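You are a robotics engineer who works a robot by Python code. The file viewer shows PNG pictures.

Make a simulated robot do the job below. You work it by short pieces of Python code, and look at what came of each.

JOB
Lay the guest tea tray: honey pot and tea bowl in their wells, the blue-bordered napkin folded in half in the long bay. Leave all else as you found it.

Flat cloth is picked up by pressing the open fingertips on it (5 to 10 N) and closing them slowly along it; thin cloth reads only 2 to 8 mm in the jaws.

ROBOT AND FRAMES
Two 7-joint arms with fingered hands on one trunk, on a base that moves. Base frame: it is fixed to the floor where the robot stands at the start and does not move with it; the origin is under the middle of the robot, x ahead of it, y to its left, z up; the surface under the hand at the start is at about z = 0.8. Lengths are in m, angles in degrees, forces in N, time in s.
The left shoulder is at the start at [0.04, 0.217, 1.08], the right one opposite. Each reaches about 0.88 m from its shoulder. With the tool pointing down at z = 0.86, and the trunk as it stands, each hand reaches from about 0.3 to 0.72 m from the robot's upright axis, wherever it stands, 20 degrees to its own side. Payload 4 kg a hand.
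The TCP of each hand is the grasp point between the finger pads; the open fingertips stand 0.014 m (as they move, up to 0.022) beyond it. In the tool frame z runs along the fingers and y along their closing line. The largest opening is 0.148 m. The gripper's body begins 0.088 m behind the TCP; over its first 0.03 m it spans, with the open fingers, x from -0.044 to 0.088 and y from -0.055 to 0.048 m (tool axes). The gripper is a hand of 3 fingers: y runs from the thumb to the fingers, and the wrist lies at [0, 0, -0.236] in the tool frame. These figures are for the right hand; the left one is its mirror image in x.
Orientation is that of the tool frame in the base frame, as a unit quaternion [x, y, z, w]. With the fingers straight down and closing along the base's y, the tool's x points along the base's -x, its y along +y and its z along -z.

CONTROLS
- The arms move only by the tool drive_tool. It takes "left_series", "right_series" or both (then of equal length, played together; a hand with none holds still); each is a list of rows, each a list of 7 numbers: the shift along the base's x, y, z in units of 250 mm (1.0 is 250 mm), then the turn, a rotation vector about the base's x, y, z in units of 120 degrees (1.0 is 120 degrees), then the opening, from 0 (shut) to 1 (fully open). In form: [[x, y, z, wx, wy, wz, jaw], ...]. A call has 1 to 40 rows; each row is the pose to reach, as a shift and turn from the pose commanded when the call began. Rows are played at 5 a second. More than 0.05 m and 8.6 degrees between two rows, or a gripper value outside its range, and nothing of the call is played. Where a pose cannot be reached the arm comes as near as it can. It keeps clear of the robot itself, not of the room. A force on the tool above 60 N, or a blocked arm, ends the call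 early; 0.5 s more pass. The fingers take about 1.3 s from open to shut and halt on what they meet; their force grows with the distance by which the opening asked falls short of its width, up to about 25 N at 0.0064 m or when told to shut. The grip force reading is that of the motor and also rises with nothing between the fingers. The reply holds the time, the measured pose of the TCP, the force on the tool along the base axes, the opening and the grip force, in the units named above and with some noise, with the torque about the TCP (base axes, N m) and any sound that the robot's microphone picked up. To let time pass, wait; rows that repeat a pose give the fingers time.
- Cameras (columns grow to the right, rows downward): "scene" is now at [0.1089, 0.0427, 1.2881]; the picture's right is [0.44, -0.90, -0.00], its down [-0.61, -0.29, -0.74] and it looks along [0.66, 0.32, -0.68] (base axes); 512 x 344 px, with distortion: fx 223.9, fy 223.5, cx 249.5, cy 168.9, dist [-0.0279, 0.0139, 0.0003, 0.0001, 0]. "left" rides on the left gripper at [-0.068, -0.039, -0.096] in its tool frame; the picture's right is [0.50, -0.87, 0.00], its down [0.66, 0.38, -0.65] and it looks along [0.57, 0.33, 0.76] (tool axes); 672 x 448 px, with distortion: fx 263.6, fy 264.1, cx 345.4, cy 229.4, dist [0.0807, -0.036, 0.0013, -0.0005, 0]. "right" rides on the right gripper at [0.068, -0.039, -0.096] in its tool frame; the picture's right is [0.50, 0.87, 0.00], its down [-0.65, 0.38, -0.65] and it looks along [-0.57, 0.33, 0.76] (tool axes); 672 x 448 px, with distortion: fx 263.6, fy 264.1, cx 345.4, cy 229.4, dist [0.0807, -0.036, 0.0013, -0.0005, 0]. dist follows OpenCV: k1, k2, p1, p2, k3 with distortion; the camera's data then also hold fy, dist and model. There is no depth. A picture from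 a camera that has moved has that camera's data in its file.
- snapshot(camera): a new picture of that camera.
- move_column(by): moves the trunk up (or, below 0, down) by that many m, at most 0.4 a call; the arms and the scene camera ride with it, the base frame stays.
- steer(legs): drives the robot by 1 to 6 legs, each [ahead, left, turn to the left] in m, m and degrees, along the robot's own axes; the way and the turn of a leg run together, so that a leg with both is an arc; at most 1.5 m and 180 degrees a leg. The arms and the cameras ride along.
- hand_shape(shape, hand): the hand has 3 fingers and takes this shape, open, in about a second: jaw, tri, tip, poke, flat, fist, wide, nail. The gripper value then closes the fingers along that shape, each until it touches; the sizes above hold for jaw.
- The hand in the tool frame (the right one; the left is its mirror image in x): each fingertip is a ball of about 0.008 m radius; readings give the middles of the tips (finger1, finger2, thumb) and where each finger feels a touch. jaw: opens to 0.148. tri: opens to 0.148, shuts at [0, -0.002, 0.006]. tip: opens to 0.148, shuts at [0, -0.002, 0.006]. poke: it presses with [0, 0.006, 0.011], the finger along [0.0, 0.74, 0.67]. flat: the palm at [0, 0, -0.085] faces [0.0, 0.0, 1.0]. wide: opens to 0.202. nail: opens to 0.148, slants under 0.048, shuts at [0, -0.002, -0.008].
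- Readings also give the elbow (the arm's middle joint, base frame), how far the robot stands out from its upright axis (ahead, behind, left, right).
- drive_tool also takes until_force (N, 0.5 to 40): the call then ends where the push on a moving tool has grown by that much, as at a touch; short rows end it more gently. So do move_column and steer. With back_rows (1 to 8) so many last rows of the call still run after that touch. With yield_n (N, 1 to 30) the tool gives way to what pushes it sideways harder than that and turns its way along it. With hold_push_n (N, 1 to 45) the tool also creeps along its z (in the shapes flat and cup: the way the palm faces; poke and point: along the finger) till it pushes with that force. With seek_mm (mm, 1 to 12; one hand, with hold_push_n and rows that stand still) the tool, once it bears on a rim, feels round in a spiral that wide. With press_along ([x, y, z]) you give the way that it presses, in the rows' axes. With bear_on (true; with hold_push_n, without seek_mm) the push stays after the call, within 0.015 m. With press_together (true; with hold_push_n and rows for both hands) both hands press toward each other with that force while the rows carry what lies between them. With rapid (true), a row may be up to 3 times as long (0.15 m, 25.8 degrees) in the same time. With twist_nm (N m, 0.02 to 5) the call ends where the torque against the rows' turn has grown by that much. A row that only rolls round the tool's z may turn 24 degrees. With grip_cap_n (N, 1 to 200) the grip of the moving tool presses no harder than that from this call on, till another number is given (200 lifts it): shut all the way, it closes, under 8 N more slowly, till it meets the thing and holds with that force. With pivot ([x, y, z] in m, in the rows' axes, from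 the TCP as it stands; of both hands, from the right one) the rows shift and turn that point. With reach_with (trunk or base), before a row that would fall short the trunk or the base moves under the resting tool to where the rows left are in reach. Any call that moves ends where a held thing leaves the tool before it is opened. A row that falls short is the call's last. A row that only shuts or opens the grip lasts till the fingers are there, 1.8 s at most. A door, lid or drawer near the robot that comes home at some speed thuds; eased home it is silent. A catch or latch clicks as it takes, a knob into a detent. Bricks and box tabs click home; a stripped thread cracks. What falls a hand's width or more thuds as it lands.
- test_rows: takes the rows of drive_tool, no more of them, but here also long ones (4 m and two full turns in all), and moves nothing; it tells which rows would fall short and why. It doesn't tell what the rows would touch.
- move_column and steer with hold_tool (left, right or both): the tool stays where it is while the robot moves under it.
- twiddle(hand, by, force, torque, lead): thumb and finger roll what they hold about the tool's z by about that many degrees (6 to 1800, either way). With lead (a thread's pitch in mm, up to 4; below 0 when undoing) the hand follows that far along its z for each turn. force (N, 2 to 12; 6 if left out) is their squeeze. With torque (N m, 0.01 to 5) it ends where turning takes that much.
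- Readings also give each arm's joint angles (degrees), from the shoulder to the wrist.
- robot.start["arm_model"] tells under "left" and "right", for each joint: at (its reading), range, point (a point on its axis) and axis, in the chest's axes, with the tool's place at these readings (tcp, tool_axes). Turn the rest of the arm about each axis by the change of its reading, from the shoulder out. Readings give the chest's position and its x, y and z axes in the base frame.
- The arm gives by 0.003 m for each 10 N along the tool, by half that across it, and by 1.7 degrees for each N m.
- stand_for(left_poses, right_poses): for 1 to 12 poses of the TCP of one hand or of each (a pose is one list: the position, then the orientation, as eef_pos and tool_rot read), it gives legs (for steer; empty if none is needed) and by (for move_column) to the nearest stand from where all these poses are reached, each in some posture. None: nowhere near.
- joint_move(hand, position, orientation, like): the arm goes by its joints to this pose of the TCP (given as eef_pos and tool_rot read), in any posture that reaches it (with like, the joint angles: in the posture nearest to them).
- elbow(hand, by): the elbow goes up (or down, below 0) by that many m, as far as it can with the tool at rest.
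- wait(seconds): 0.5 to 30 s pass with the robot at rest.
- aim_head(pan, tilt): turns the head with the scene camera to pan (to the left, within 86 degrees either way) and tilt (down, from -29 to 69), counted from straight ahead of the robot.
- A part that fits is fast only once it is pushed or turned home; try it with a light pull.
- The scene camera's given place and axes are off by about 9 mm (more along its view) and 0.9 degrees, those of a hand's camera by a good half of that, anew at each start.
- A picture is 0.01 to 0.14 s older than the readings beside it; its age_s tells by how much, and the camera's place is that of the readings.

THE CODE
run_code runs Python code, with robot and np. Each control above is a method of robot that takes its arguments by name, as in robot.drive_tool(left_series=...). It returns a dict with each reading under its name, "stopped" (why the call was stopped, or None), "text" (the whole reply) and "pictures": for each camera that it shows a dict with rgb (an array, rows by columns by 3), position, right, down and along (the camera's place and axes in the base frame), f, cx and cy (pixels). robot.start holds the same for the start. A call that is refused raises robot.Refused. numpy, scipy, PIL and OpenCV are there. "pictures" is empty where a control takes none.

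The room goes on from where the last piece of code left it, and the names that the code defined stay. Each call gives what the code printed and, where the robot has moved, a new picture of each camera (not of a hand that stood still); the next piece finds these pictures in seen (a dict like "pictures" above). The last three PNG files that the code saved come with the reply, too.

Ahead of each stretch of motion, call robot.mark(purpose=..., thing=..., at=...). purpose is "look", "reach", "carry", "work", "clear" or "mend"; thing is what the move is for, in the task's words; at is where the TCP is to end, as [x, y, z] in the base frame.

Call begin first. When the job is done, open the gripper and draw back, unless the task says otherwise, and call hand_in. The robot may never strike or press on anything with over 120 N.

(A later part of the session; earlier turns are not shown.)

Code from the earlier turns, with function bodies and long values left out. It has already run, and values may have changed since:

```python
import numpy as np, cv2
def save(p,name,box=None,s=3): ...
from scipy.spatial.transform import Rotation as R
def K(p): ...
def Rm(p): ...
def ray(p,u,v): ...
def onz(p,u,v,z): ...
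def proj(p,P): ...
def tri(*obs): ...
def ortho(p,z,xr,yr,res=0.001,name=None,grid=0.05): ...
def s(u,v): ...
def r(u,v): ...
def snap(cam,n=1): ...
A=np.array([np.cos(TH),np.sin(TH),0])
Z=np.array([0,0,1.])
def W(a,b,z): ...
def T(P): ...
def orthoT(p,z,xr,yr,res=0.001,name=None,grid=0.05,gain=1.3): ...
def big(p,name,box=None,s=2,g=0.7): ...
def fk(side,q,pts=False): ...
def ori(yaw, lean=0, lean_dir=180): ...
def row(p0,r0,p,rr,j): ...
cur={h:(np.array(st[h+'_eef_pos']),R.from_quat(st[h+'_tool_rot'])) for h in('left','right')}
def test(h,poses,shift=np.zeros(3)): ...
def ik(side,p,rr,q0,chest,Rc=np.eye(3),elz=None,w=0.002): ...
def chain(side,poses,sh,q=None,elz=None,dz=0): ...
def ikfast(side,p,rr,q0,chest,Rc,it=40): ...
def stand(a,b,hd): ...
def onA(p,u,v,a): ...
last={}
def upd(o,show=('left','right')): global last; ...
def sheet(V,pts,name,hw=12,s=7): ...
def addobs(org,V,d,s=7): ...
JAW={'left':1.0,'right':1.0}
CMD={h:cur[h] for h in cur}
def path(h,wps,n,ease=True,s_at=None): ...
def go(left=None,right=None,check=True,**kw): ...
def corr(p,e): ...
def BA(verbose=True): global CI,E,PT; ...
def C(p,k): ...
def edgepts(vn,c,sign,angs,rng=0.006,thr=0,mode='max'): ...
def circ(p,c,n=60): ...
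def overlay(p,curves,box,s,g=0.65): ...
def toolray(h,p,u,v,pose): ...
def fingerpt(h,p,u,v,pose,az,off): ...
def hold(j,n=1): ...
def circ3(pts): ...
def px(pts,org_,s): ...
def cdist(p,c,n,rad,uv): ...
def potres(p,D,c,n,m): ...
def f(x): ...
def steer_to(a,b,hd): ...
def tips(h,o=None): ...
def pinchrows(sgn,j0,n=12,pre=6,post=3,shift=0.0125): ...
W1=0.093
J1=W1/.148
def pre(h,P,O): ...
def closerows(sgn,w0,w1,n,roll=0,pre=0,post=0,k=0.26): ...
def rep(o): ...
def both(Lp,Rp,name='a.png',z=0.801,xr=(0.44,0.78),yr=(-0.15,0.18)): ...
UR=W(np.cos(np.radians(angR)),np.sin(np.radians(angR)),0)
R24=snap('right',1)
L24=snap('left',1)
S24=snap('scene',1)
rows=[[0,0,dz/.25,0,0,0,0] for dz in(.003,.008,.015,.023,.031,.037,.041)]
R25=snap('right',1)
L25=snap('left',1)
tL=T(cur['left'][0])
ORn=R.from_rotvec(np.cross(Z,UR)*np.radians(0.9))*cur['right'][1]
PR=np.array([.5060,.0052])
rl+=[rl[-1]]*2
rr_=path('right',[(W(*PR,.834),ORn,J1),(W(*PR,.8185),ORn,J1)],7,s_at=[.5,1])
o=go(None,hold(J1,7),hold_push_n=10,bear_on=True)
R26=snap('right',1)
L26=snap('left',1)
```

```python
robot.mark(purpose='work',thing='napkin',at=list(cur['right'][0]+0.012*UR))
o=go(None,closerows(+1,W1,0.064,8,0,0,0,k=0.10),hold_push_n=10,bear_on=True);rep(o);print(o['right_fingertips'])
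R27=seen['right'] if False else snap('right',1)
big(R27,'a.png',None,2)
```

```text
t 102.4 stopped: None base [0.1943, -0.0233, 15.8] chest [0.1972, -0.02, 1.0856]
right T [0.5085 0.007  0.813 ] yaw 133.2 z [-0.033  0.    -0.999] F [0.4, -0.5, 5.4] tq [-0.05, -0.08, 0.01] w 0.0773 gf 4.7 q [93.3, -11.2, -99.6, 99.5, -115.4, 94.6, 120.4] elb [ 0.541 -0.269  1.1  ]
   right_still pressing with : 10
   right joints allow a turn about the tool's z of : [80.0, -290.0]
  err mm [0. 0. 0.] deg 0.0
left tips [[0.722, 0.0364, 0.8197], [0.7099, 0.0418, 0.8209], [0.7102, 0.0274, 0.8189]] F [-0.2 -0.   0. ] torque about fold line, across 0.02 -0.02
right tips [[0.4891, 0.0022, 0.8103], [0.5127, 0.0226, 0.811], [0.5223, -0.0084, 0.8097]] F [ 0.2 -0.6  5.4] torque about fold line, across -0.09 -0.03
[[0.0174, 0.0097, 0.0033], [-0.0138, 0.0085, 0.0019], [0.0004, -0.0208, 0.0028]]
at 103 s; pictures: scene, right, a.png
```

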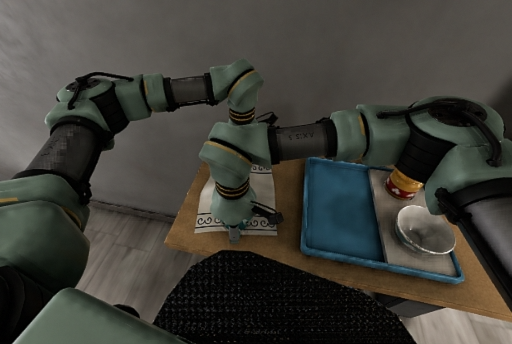

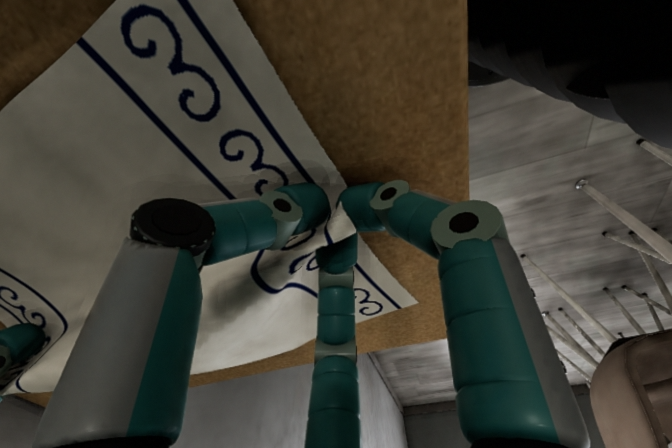

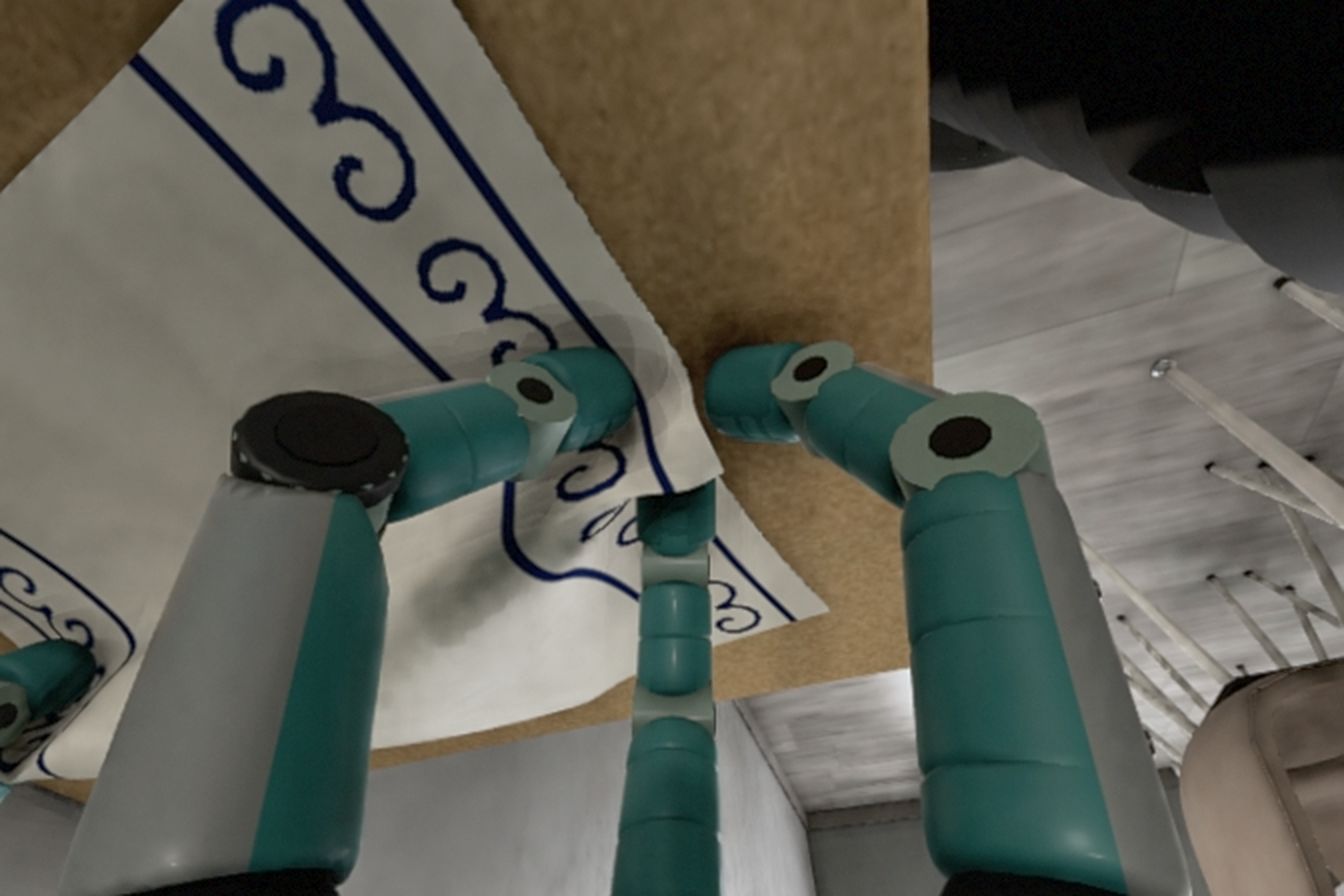

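```python
o=go(None,closerows(+1,0.064,0.0,6,0,0,3,k=0.04),hold_push_n=7);rep(o);print(o['right_fingertips'])
R28=snap('right',1);L28=snap('left',1);S28=snap('scene',1)
big(R28,'a.png',(130,100,510,380),3.2);both(L28,R28,'b.png');big(L28,'c.png',None,2)
```

```text
t 106.8 stopped: None base [0.1942, -0.0233, 15.8] chest [0.1972, -0.02, 1.0855]
right T [0.5116 0.0068 0.8126] yaw 133.1 z [-0.032 -0.001 -0.999] F [0.3, -1.7, 5.6] tq [-0.05, 0.01, 0.01] w 0.0161 gf 25.4 q [93.3, -11.3, -99.7, 98.8, -115.2, 94.5, 119.9] elb [ 0.539 -0.269  1.1  ]
   left_mean force : [0.26, -0.07, -0.16]
   right_mean force : [0.43, -2.13, 7.19]
   right joints allow a turn about the tool's z of : [80.0, -290.0]
  err mm [0. 0. 0.] deg 0.0
left tips [[0.7221, 0.0366, 0.8193], [0.71, 0.0419, 0.8205], [0.7103, 0.0275, 0.8185]] F [ 0.1 -0.1 -0.9] torque about fold line, across -0.01 -0.02
right tips [[0.5056, 0.0051, 0.8119], [0.5141, 0.0151, 0.8114], [0.5169, 0.0007, 0.8109]] F [-0.4 -1.7  5.6] torque about fold line, across -0.03 0.04
[[0.0055, 0.0028, 0.0009], [-0.0075, 0.0043, 0.0011], [0.0003, -0.0081, 0.0015]]
at 107 s; pictures: scene, right, a.png, b.png, c.png
```

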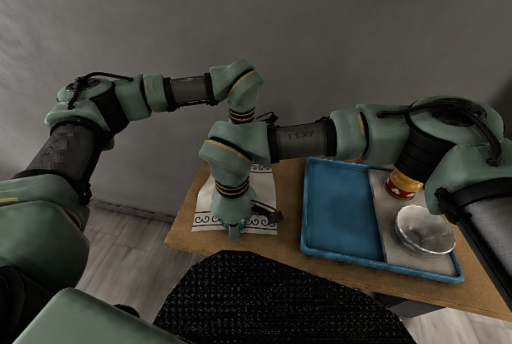

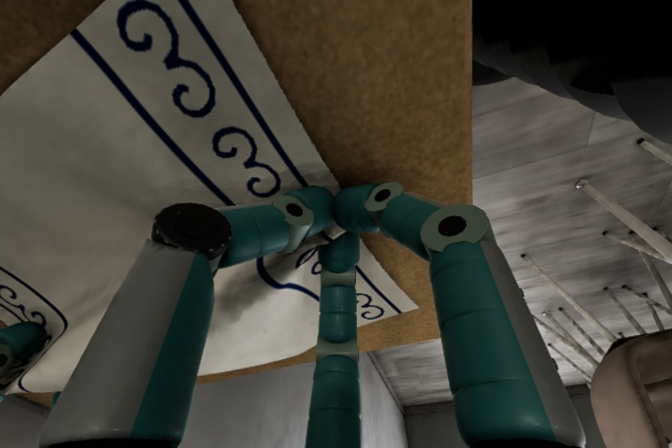

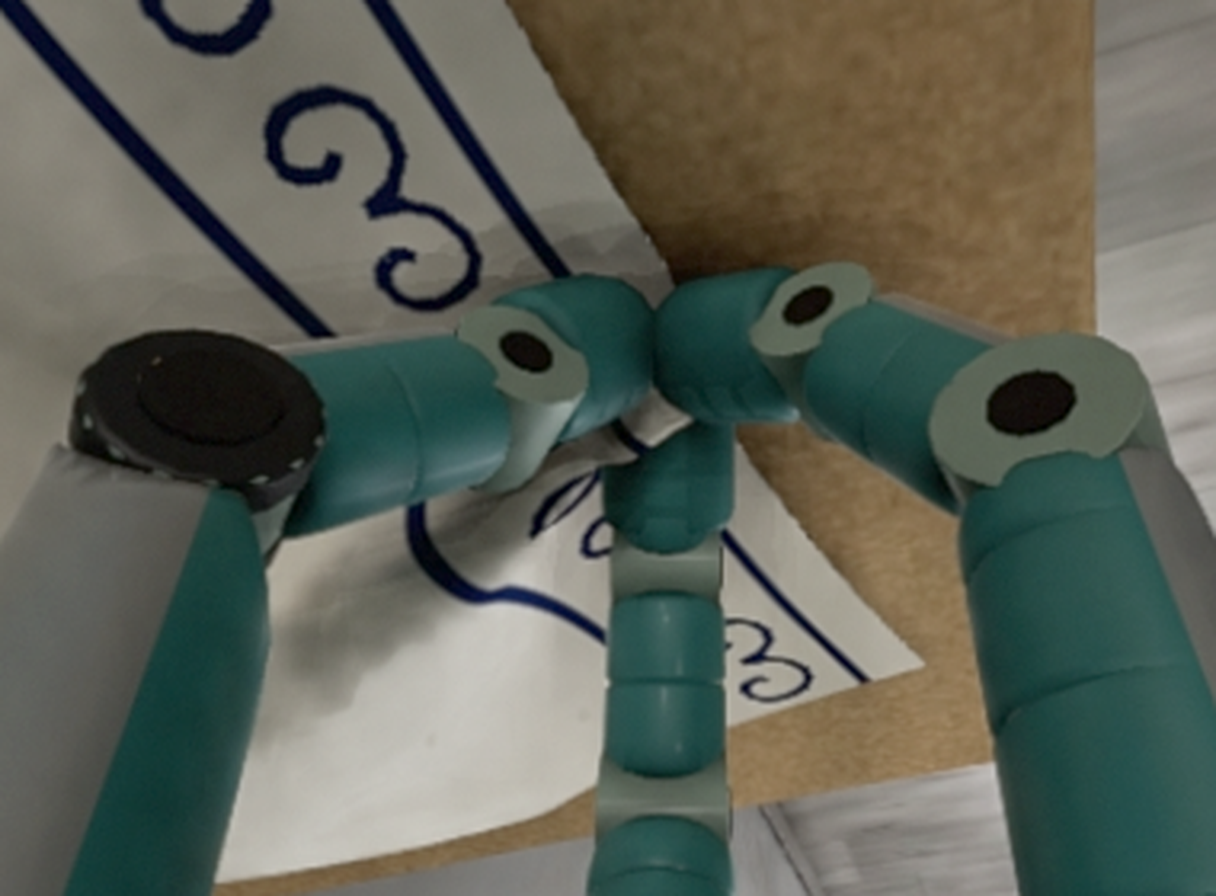

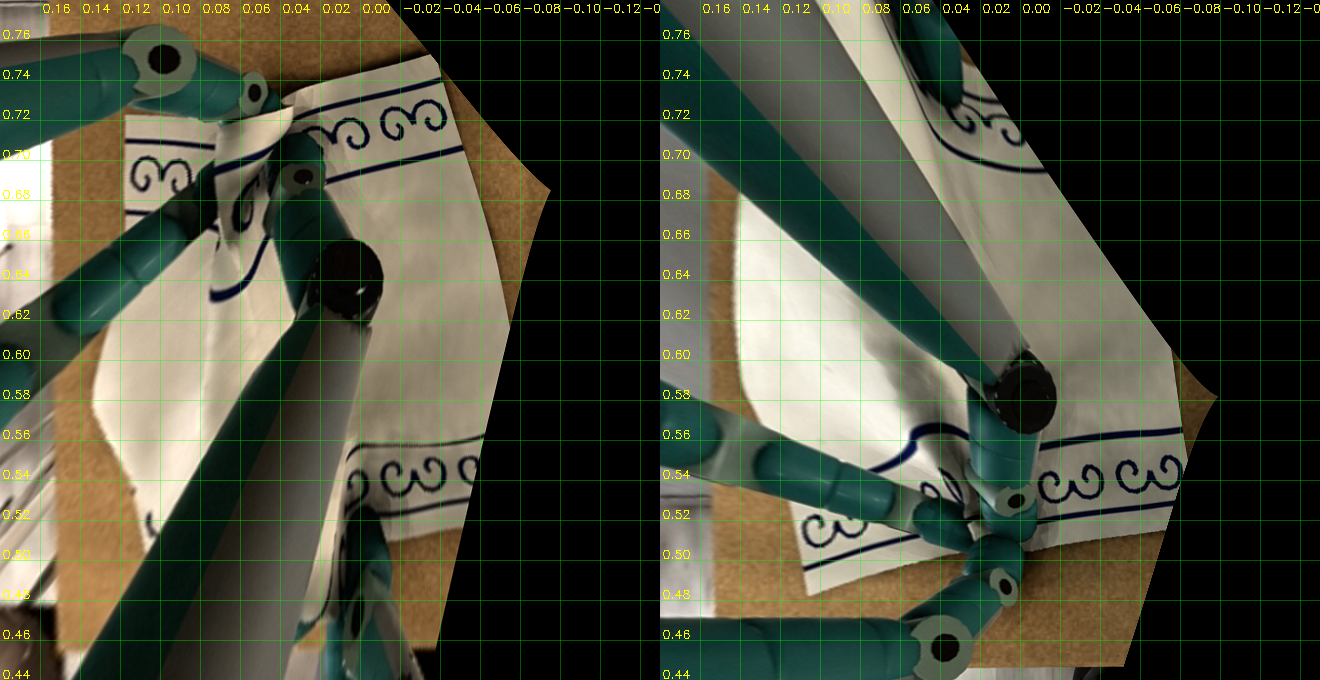

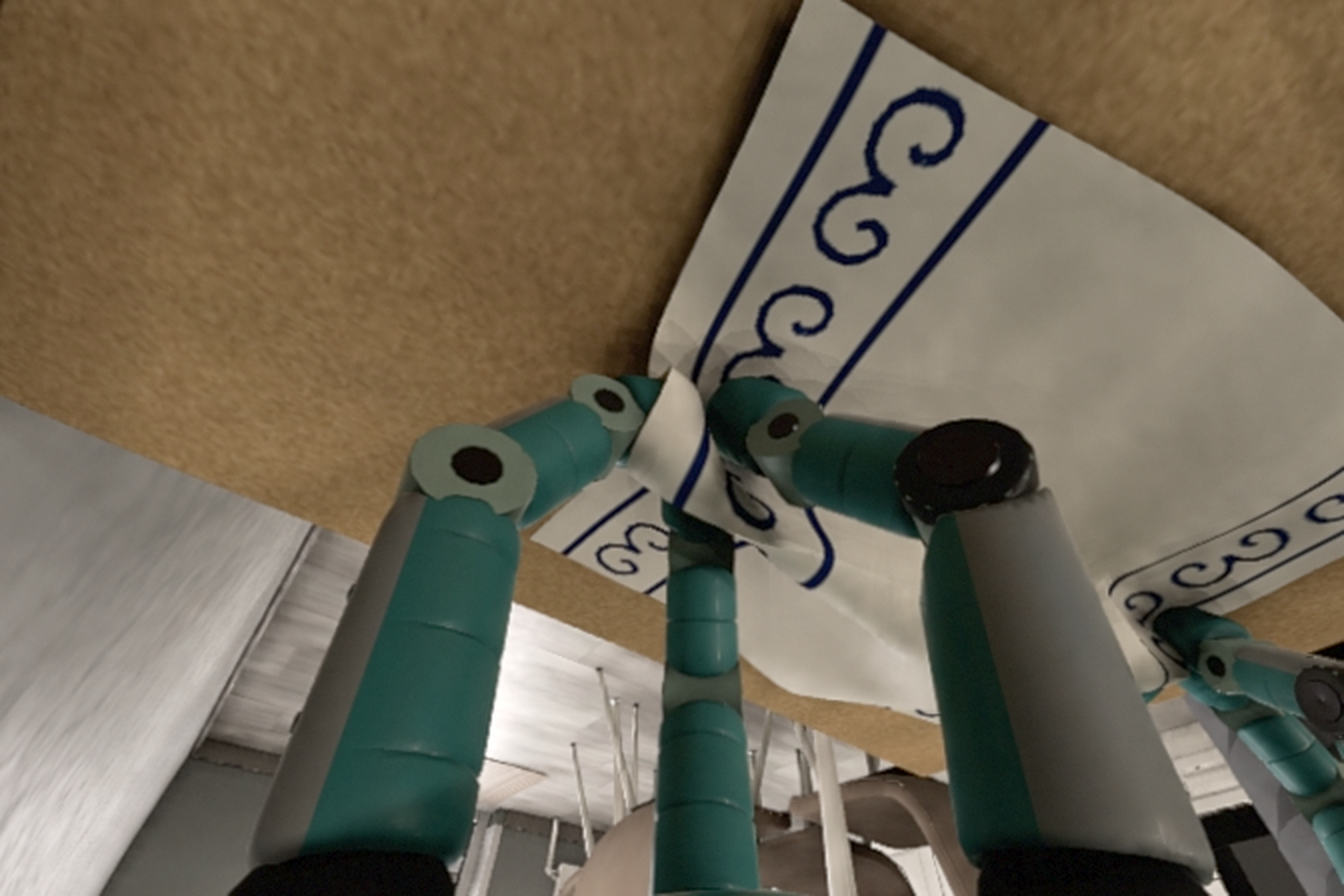

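```python
CMD['left']=cur['left'];CMD['right']=(cur['right'][0]+[0,0,-.002],cur['right'][1]);JAW['left']=JAW['right']=0
tl,tr=T(cur['left'][0]),T(cur['right'][0]);dv=(tl-tr)[:2];Ls=np.linalg.norm(dv);th=np.degrees(np.arctan2(dv[1],dv[0]));print(Ls,th)
OL2=ori(61.5);OR2=ori(124.5)
Ls2=Ls+0.001;aR=0.5215;aL=aR+Ls2
rl=path('left',[(W(tl[0],tl[1],.85),None,0),(W(aL,.0,.925),OL2,0)],14,s_at=[.3,1])
rr_=path('right',[(W(tr[0],tr[1],.846),None,0),(W(aR,.0,.925),OR2,0)],14,s_at=[.3,1])
robot.mark(purpose='carry',thing='napkin',at=list(W(aL,-.27,.83)))
o=go(rl,rr_);U3=A;rep(o)
R29=snap('right',1);L29=snap('left',1);S29=snap('scene',1)
big(R29,'a.png',None,2);big(L29,'b.png',None,2);big(S29,'c.png',(130,110,400,290),5)
```

```text
0.20465397626237317 8.38254120087494
t 110.1 stopped: None base [0.1942, -0.0233, 15.8] chest [0.1977, -0.0199, 1.0836]
left T [0.7288 0.0017 0.9246] yaw 61.6 z [ 0.003 -0.004 -1.   ] F [-0.2, -0.4, -0.7] tq [-0.01, -0.01, 0.03] w 0.0154 gf 25.1 q [96.8, 32.9, -86.2, 89.2, -125.7, 120.1, -94.8] elb [0.579 0.239 1.124]
right T [0.5234 0.0006 0.9233] yaw 124.5 z [-0.     0.002 -1.   ] F [-0.9, -1.2, -0.4] tq [0.01, 0.01, 0.0] w 0.0158 gf 25.5 q [105.0, -9.1, -90.3, 98.2, -108.0, 102.9, 122.3] elb [ 0.528 -0.28   1.176]
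   left joints allow a turn about the tool's z of : [80.0, -290.0]
   right joints allow a turn about the tool's z of : [80.0, -290.0]
  err mm [ 1.7  1.7 -0.4] deg 0.27
  err mm [ 1.9  0.6 -1.7] deg 0.12
left tips [[0.7367, 0.0005, 0.9216], [0.7255, 0.0075, 0.9229], [0.7238, -0.0068, 0.921]] F [-0.3 -0.3 -0.7] torque about fold line, across -0.01 -0.01
right tips [[0.5173, -0.0002, 0.9224], [0.5271, 0.0084, 0.9222], [0.5277, -0.0063, 0.9218]] F [-1.3 -0.7 -0.4] torque about fold line, across 0.01 0.01
at 111 s; pictures: scene, right, left, a.png, b.png, c.png
```

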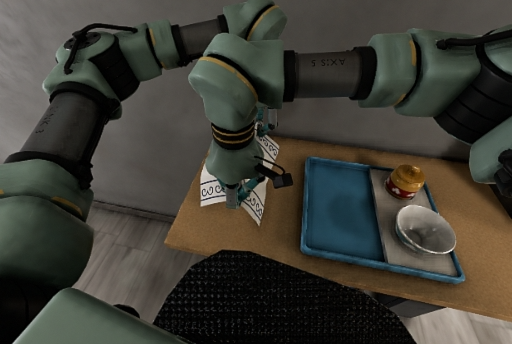

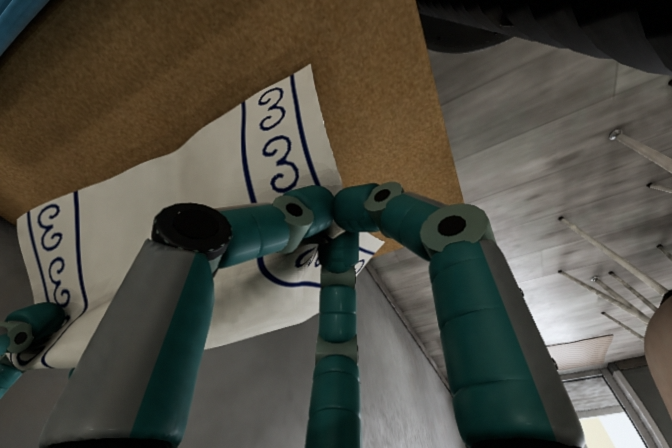

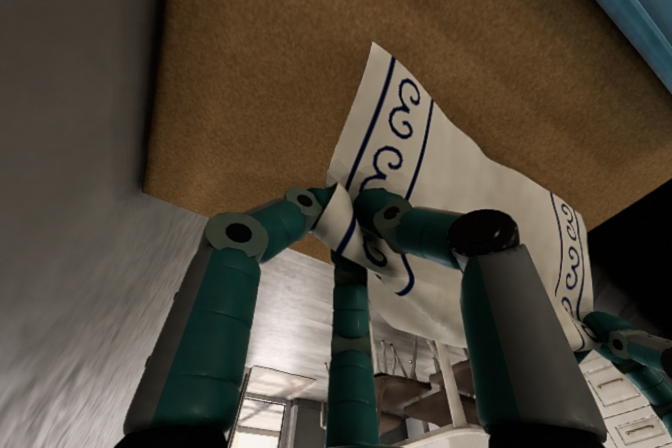

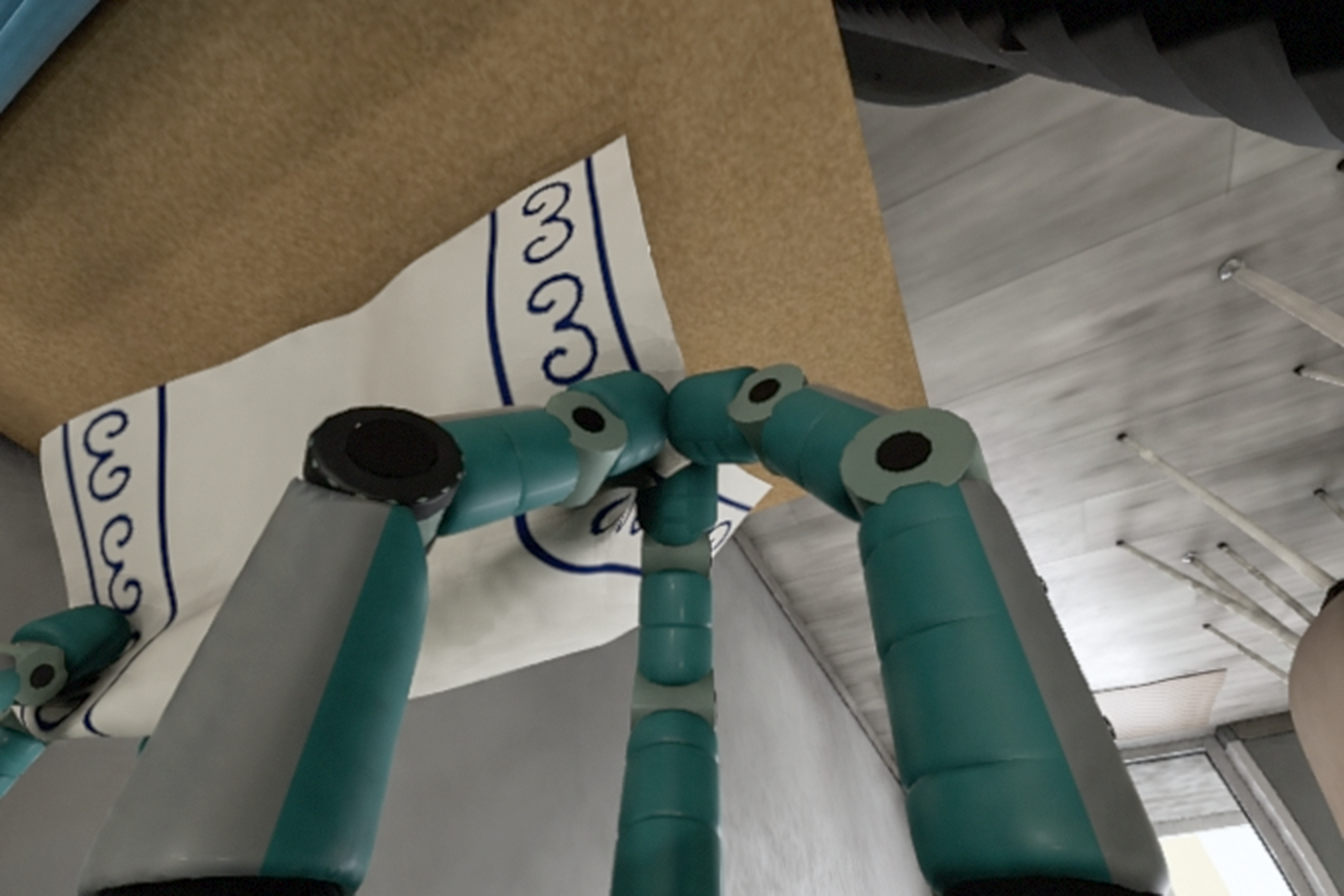

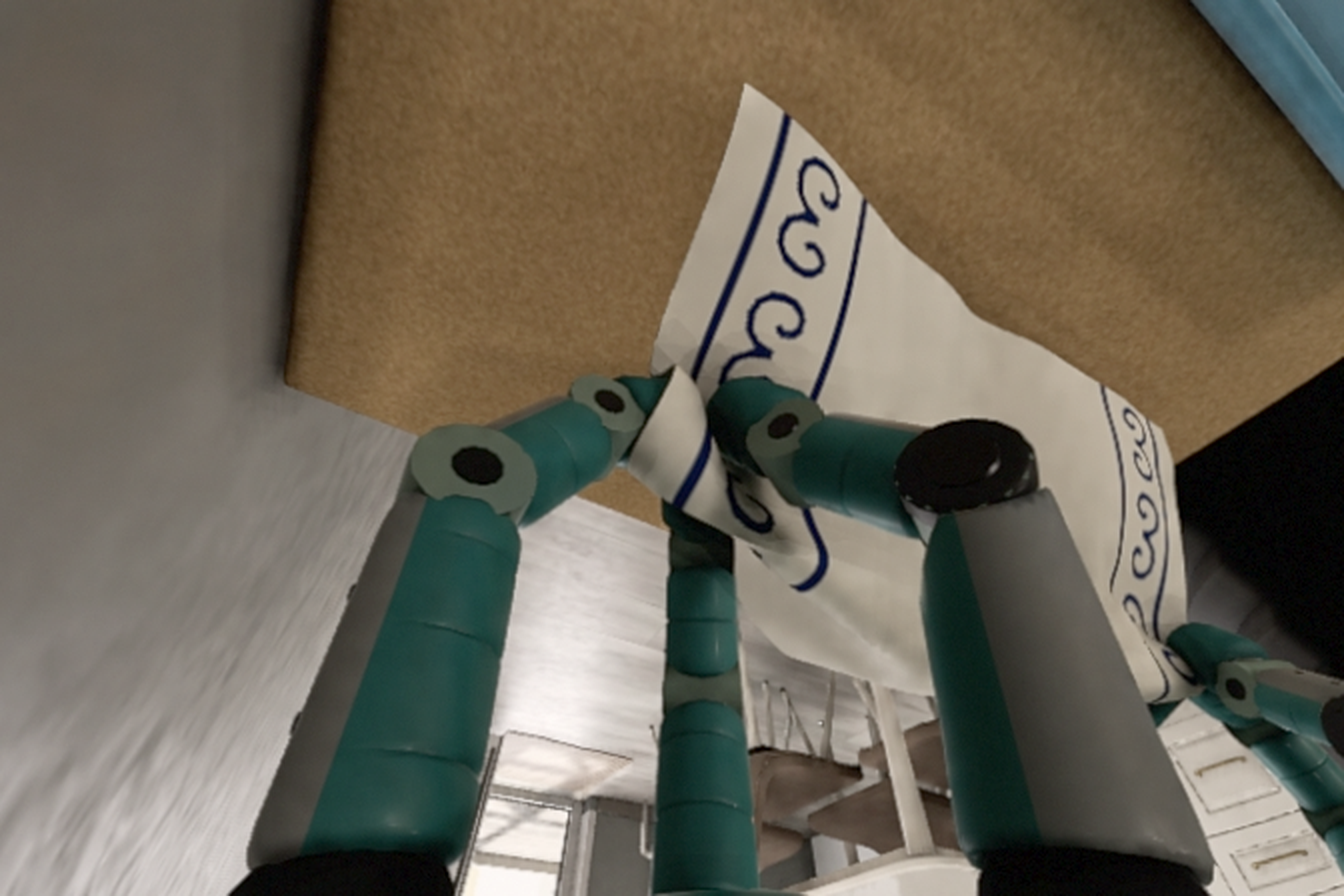

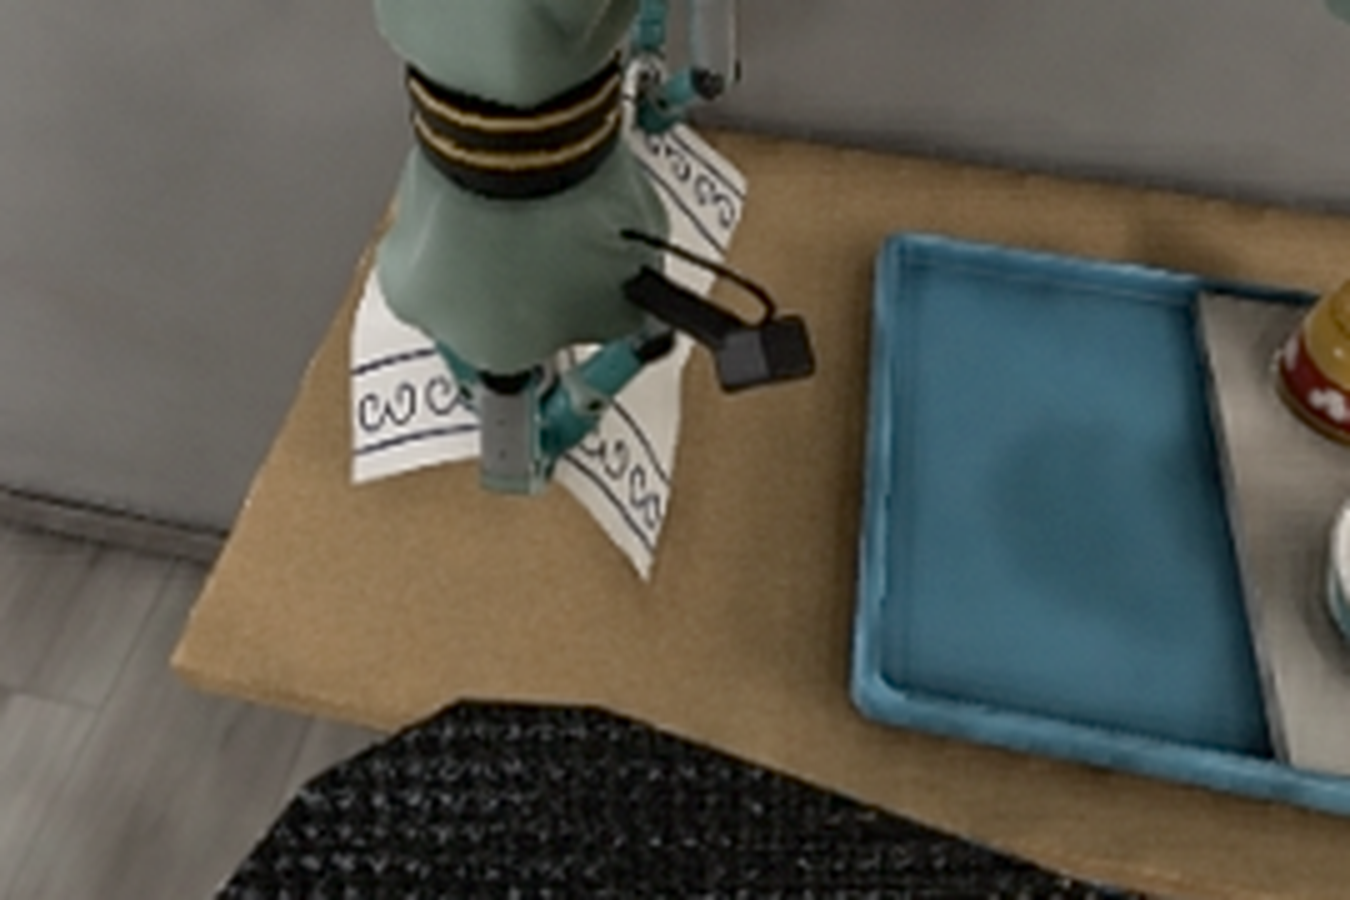

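```python
Rc_,Lc_,Sc_=C(R29,'R'),C(L29,'L'),C(S29,'S')
for n,obs in[('near right',[(Rc_,312.5,67),(Lc_,581,213),(Sc_,130+649/5-.4,110+581/5-.4)]),('far right',[(Rc_,20,219),(Lc_,372,41.5),(Sc_,130+747/5-.4,110+183/5-.4)]),
  ('near left',[(Rc_,386,243),(Sc_,130+353/5-.4,110+484/5-.4)]),('right mid kink',[(Rc_,183,151),(Lc_,485,155)]),('far apex',[(Lc_,403,294),(Rc_,46,367)])]:
    X,e=tri(*obs);print(n,T(X),e)
for h,P_,pts in(('left',Lc_,[('thumb knuckle',482,230,-90),('thumb distal',393,214,-90),('f knuckle',238,232,150),('f distal',304,200,150)]),):
    for n,u,v,az in pts: print(n,fingerpt(h,P_,u,v,cur[h],az,0.009))
```

```text
near right [ 0.516  -0.0467  0.8286] [0.0016, 0.0004, 0.0014]
far right [ 0.7527 -0.0576  0.8579] [0.0008, 0.0004, 0.001]
near left [0.5203 0.0878 0.8556] [0.0004, 0.0004]
right mid kink [ 0.6302 -0.0407  0.8244] [0.0007, 0.0007]
far apex [0.7001 0.0038 0.9515] [0.0024, 0.0024]
thumb knuckle (np.float64(0.0466), np.float64(-0.0418))
thumb distal (np.float64(0.0229), np.float64(-0.019))
f knuckle (np.float64(0.0443), np.float64(-0.0409))
f distal (np.float64(0.0273), np.float64(-0.0126))
at 111 s; pictures: none, as the robot has not moved
```

```python
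for h in cur: CMD[h]=cur[h]
aR,aL=0.5205,0.7258
def pair(wps,n,**k):
    # wps: (b_left,b_right,z,lean_left,lean_right) ; lean>0 leans the hand's body to the left
    rl=path('left',[(W(aL,w[0],w[2]),ori(61.5,w[3],90),0) for w in wps],n,**k)
    rr_=path('right',[(W(aR,w[1],w[2]),ori(124.5,w[4],90),0) for w in wps],n,**k)
    return rl,rr_
o=go(*pair([(-.035,-.035,.896,0,0),(-.08,-.08,.875,0,0),(-.165,-.165,.871,0,0)],15));rep(o)
R30=snap('right',1);L30=snap('left',1);S30=snap('scene',1)
big(R30,'a.png',None,2);big(L30,'b.png',None,2);big(S30,'c.png',(200,130,470,310),5)
```

```text
t 114.5 stopped: None base [0.1942, -0.0233, 15.8] chest [0.1988, -0.0217, 1.0858]
left T [ 0.7276 -0.1665  0.8708] yaw 61.5 z [ 0.001  0.006 -1.   ] F [0.4, -0.5, -0.1] tq [-0.01, -0.01, -0.04] w 0.0154 gf 24.9 q [90.4, 8.6, -85.9, 71.8, -129.8, 115.6, -85.9] elb [0.604 0.085 1.09 ]
right T [ 0.5177 -0.1673  0.8711] yaw 124.5 z [-0.002  0.004 -1.   ] F [0.7, -1.0, -0.3] tq [0.04, 0.0, 0.02] w 0.0158 gf 24.9 q [100.1, 16.9, -96.7, 122.7, -113.9, 98.0, 122.5] elb [ 0.516 -0.446  1.145]
   left joints allow a turn about the tool's z of : [90.0, -270.0]
   right joints allow a turn about the tool's z of : [90.0, -300.0]
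  err mm [ 1.8 -1.5 -0.2] deg 0.36
  err mm [-2.8 -2.3  0.1] deg 0.26
left tips [[0.7355, -0.1677, 0.8678], [0.7243, -0.1607, 0.8691], [0.7226, -0.175, 0.8671]] F [ 0.2 -0.6 -0.1] torque about fold line, across -0.01 -0.01
right tips [[0.5116, -0.1681, 0.8702], [0.5215, -0.1595, 0.87], [0.522, -0.1741, 0.8696]] F [ 0.2 -1.2 -0.3] torque about fold line, across 0.04 -0.02
at 115 s; pictures: scene, right, left, a.png, b.png, c.png
```

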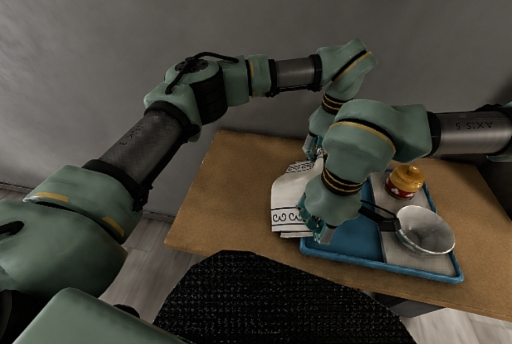

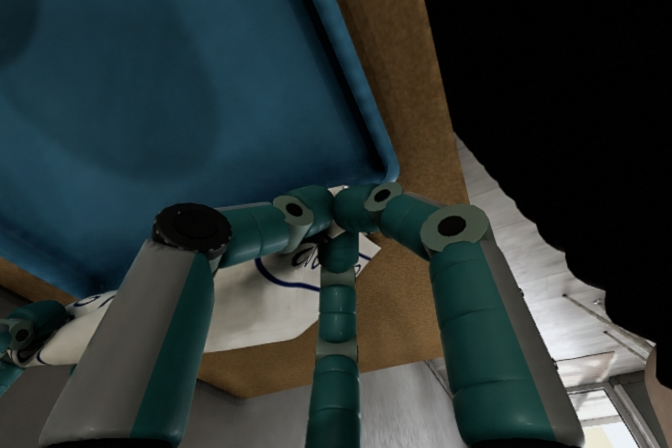

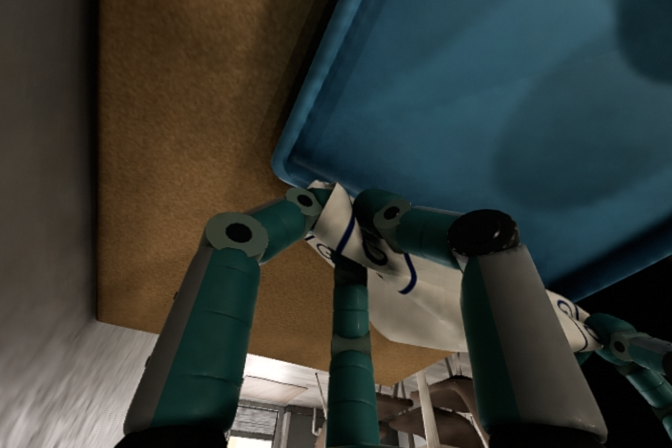

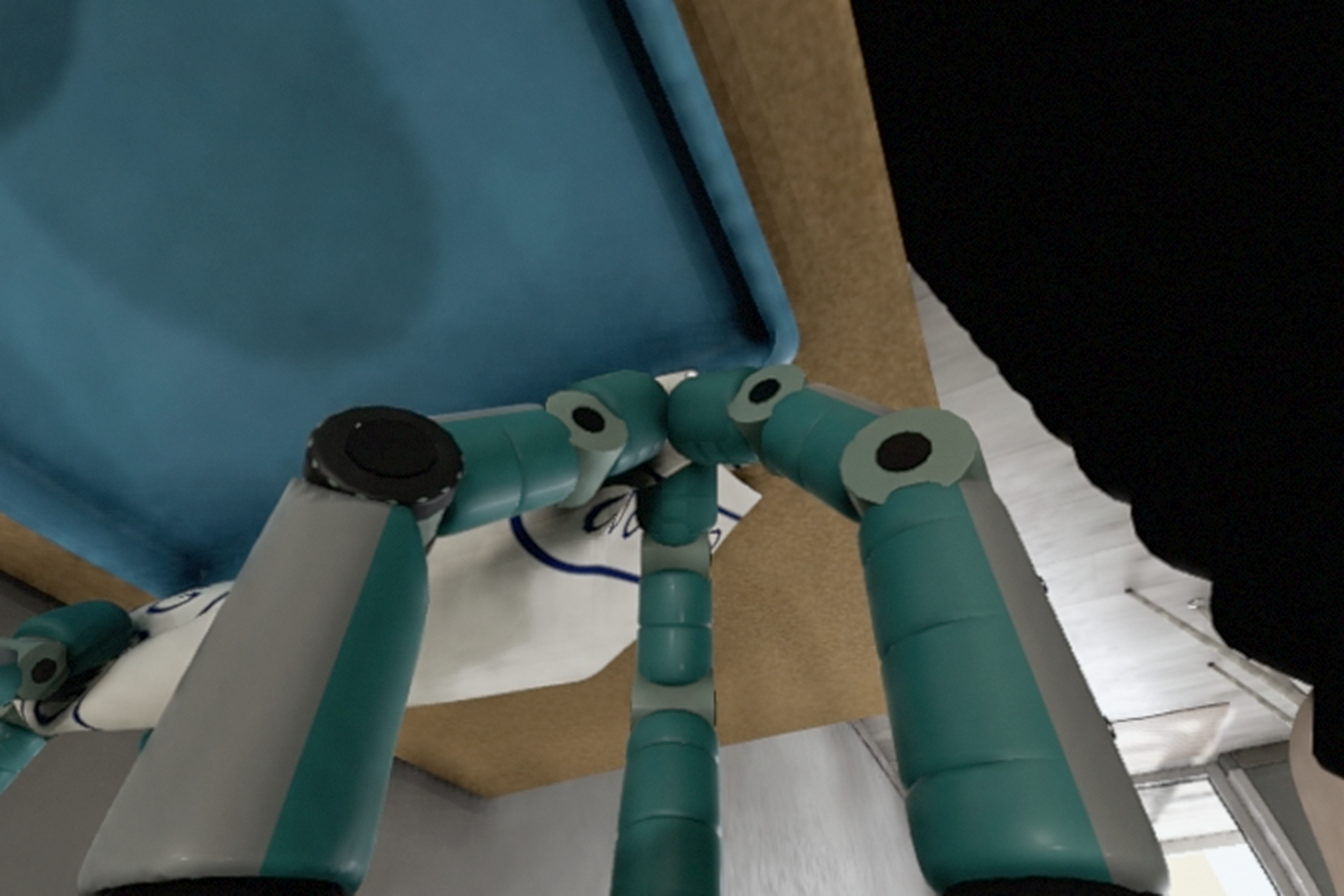

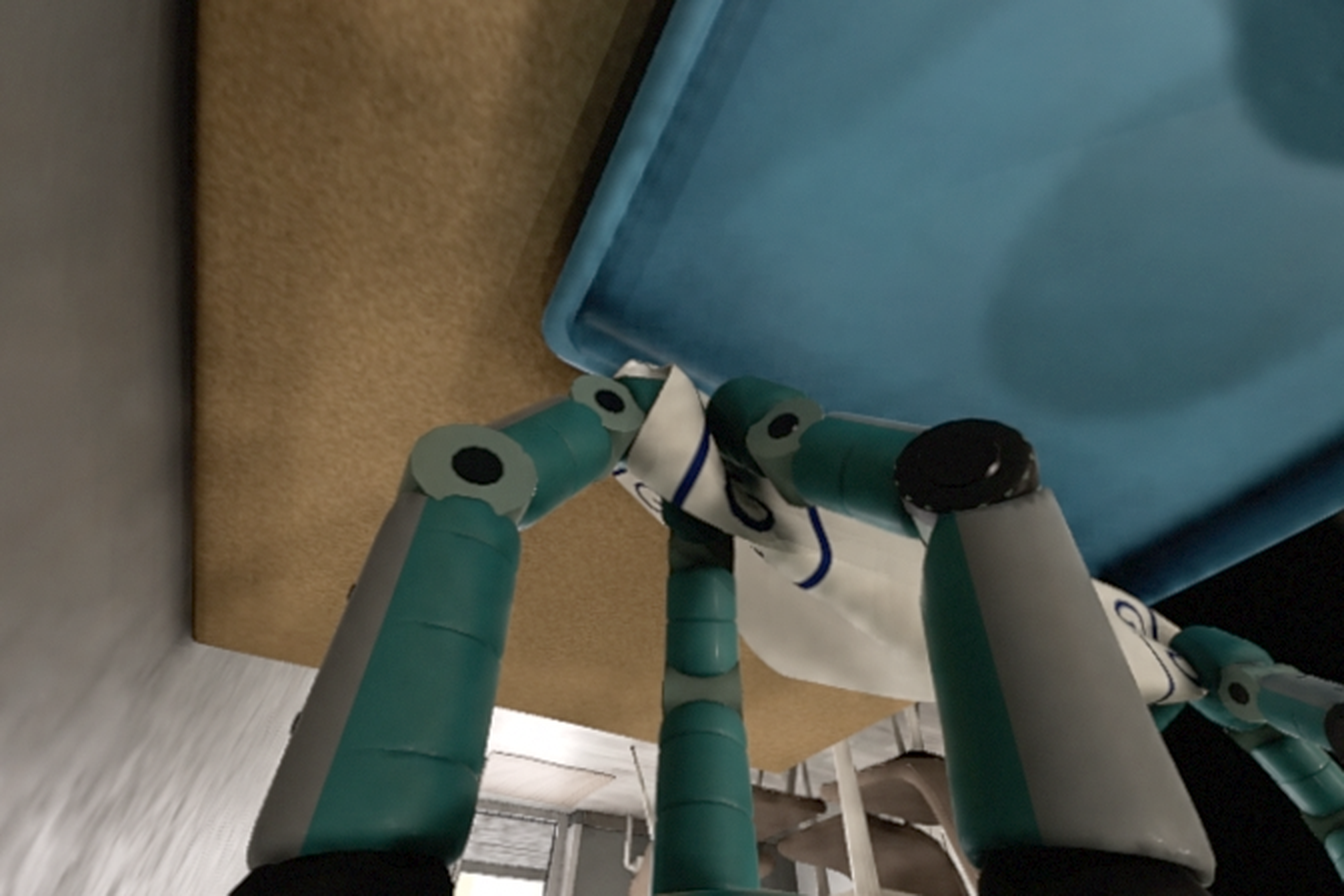

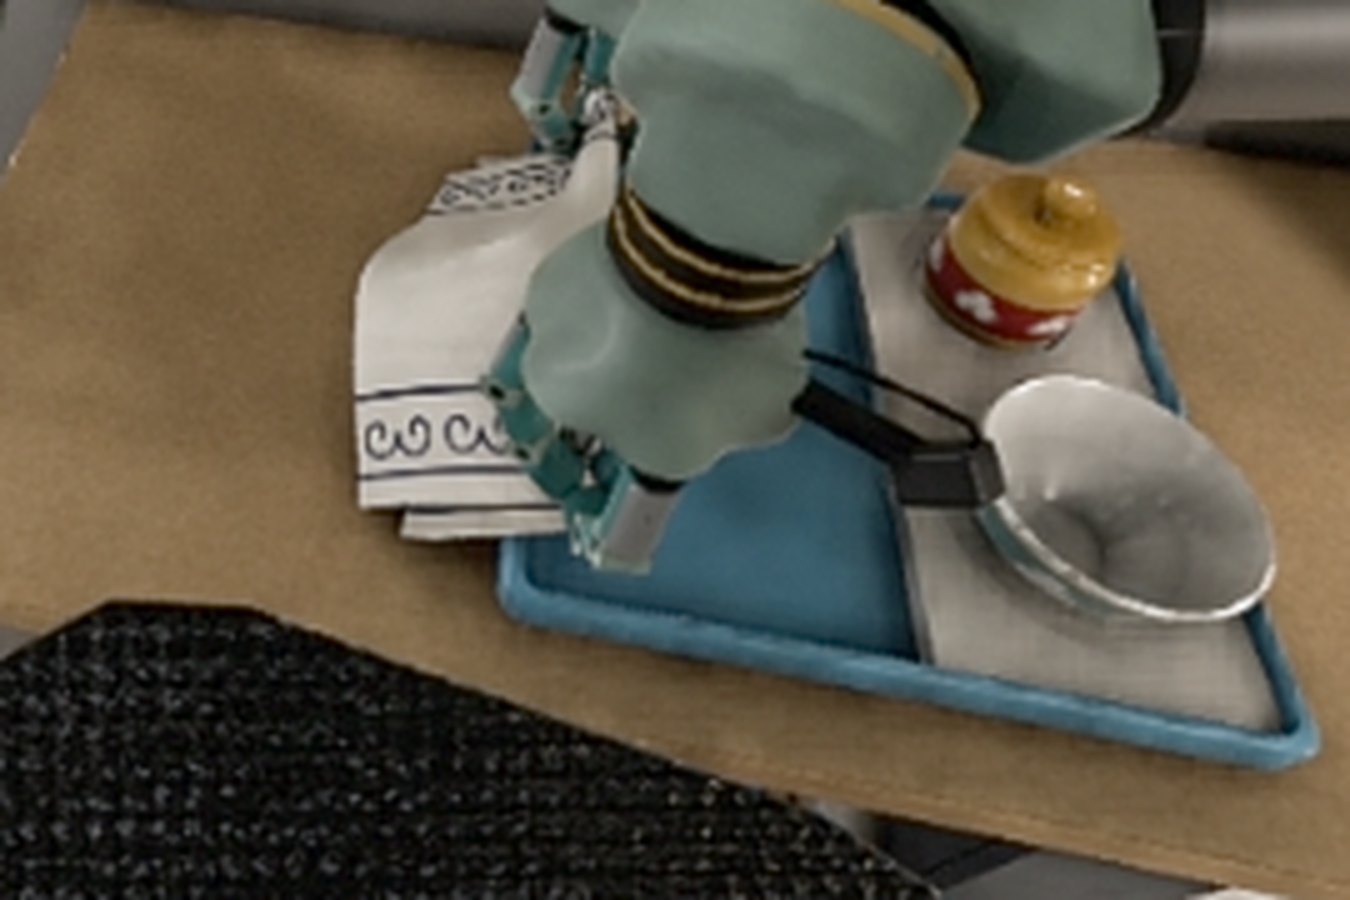

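```python
for h in cur: CMD[h]=cur[h]
aR,aL=0.5195,0.7265
o=go(*pair([(-.182,-.188,.853,0,0)],4))
x_,y_,h_=last['robot x, y, heading'];d=W(0,-.062,0)[:2];m=np.radians(h_)
legs=[[float(np.cos(m)*d[0]+np.sin(m)*d[1]),float(-np.sin(m)*d[0]+np.cos(m)*d[1]),0]];print(legs)
o=robot.steer(legs=legs);upd(o);rep(o)
for h in cur: CMD[h]=cur[h]
t=robot.test_rows(**dict(zip(('left_series','right_series'),pair([(-.255,-.266,.838,-25,-8)],8))));print(t['text'])
R31=snap('right',1);L31=snap('left',1);S31=snap('scene',1)
big(R31,'a.png',None,2);big(L31,'b.png',None,2);big(S31,'c.png',(200,130,470,310),5)
```

```text
t 116.5 stopped: None base [0.1942, -0.0233, 15.8] chest [0.1989, -0.0219, 1.0858]
left T [ 0.7238 -0.18    0.8525] yaw 61.5 z [-0.001 -0.002 -1.   ] F [0.1, -0.2, -0.2] tq [-0.02, 0.0, 0.0] w 0.0154 gf 25.5 q [88.4, 7.0, -85.9, 70.5, -130.3, 113.6, -84.6] elb [0.603 0.077 1.078]
right T [ 0.5196 -0.1877  0.8531] yaw 124.5 z [-0.002 -0.004 -1.   ] F [-0.2, -0.5, 0.5] tq [0.02, 0.02, -0.01] w 0.0158 gf 24.3 q [98.7, 19.7, -98.9, 124.1, -116.1, 96.9, 121.6] elb [ 0.512 -0.461  1.137]
   left joints allow a turn about the tool's z of : [90.0, -270.0]
   right joints allow a turn about the tool's z of : [90.0, -300.0]
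  err mm [-2.7  2.  -0.5] deg 0.12
  err mm [0.1 0.3 0.1] deg 0.26
[[0.008521561854303089, -0.06141158672077515, 0]]
t 118.0 stopped: None base [0.2172, -0.0814, 15.9] chest [0.2242, -0.0815, 1.0859]
left T [ 0.7223 -0.2455  0.8532] yaw 61.3 z [-0.004  0.002 -1.   ] F [0.8, -0.3, 0.0] tq [0.0, 0.02, 0.04] w 0.0154 gf 25.2 q [88.5, 6.7, -86.1, 70.2, -130.3, 113.7, -84.9] elb [0.603 0.01  1.078]
right T [ 0.5217 -0.2523  0.8534] yaw 124.2 z [-0.002 -0.002 -1.   ] F [0.0, 0.0, -0.8] tq [0.03, -0.02, -0.03] w 0.0158 gf 25.3 q [98.8, 19.8, -99.0, 124.0, -116.1, 97.0, 121.6] elb [ 0.511 -0.525  1.135]
left tips [[0.7302, -0.2468, 0.8502], [0.719, -0.2397, 0.8515], [0.7172, -0.254, 0.8496]] F [ 0.6 -0.6  0. ] torque about fold line, across 0.01 0.02
right tips [[0.5156, -0.253, 0.8525], [0.5255, -0.2445, 0.8523], [0.526, -0.2591, 0.8519]] F [ 0.   0.  -0.8] torque about fold line, across 0.02 -0.03
every row is in reach
left fingertips at the last pose, as now bent (base frame): [[0.776, 0.063, 0.836], [0.763, 0.064, 0.838], [0.767, 0.052, 0.831]]
right fingertips at the last pose, as now bent (base frame): [[0.575, -0.037, 0.837], [0.58, -0.025, 0.838], [0.587, -0.038, 0.835]]
at 118 s; pictures: scene, right, left, a.png, b.png, c.png
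```

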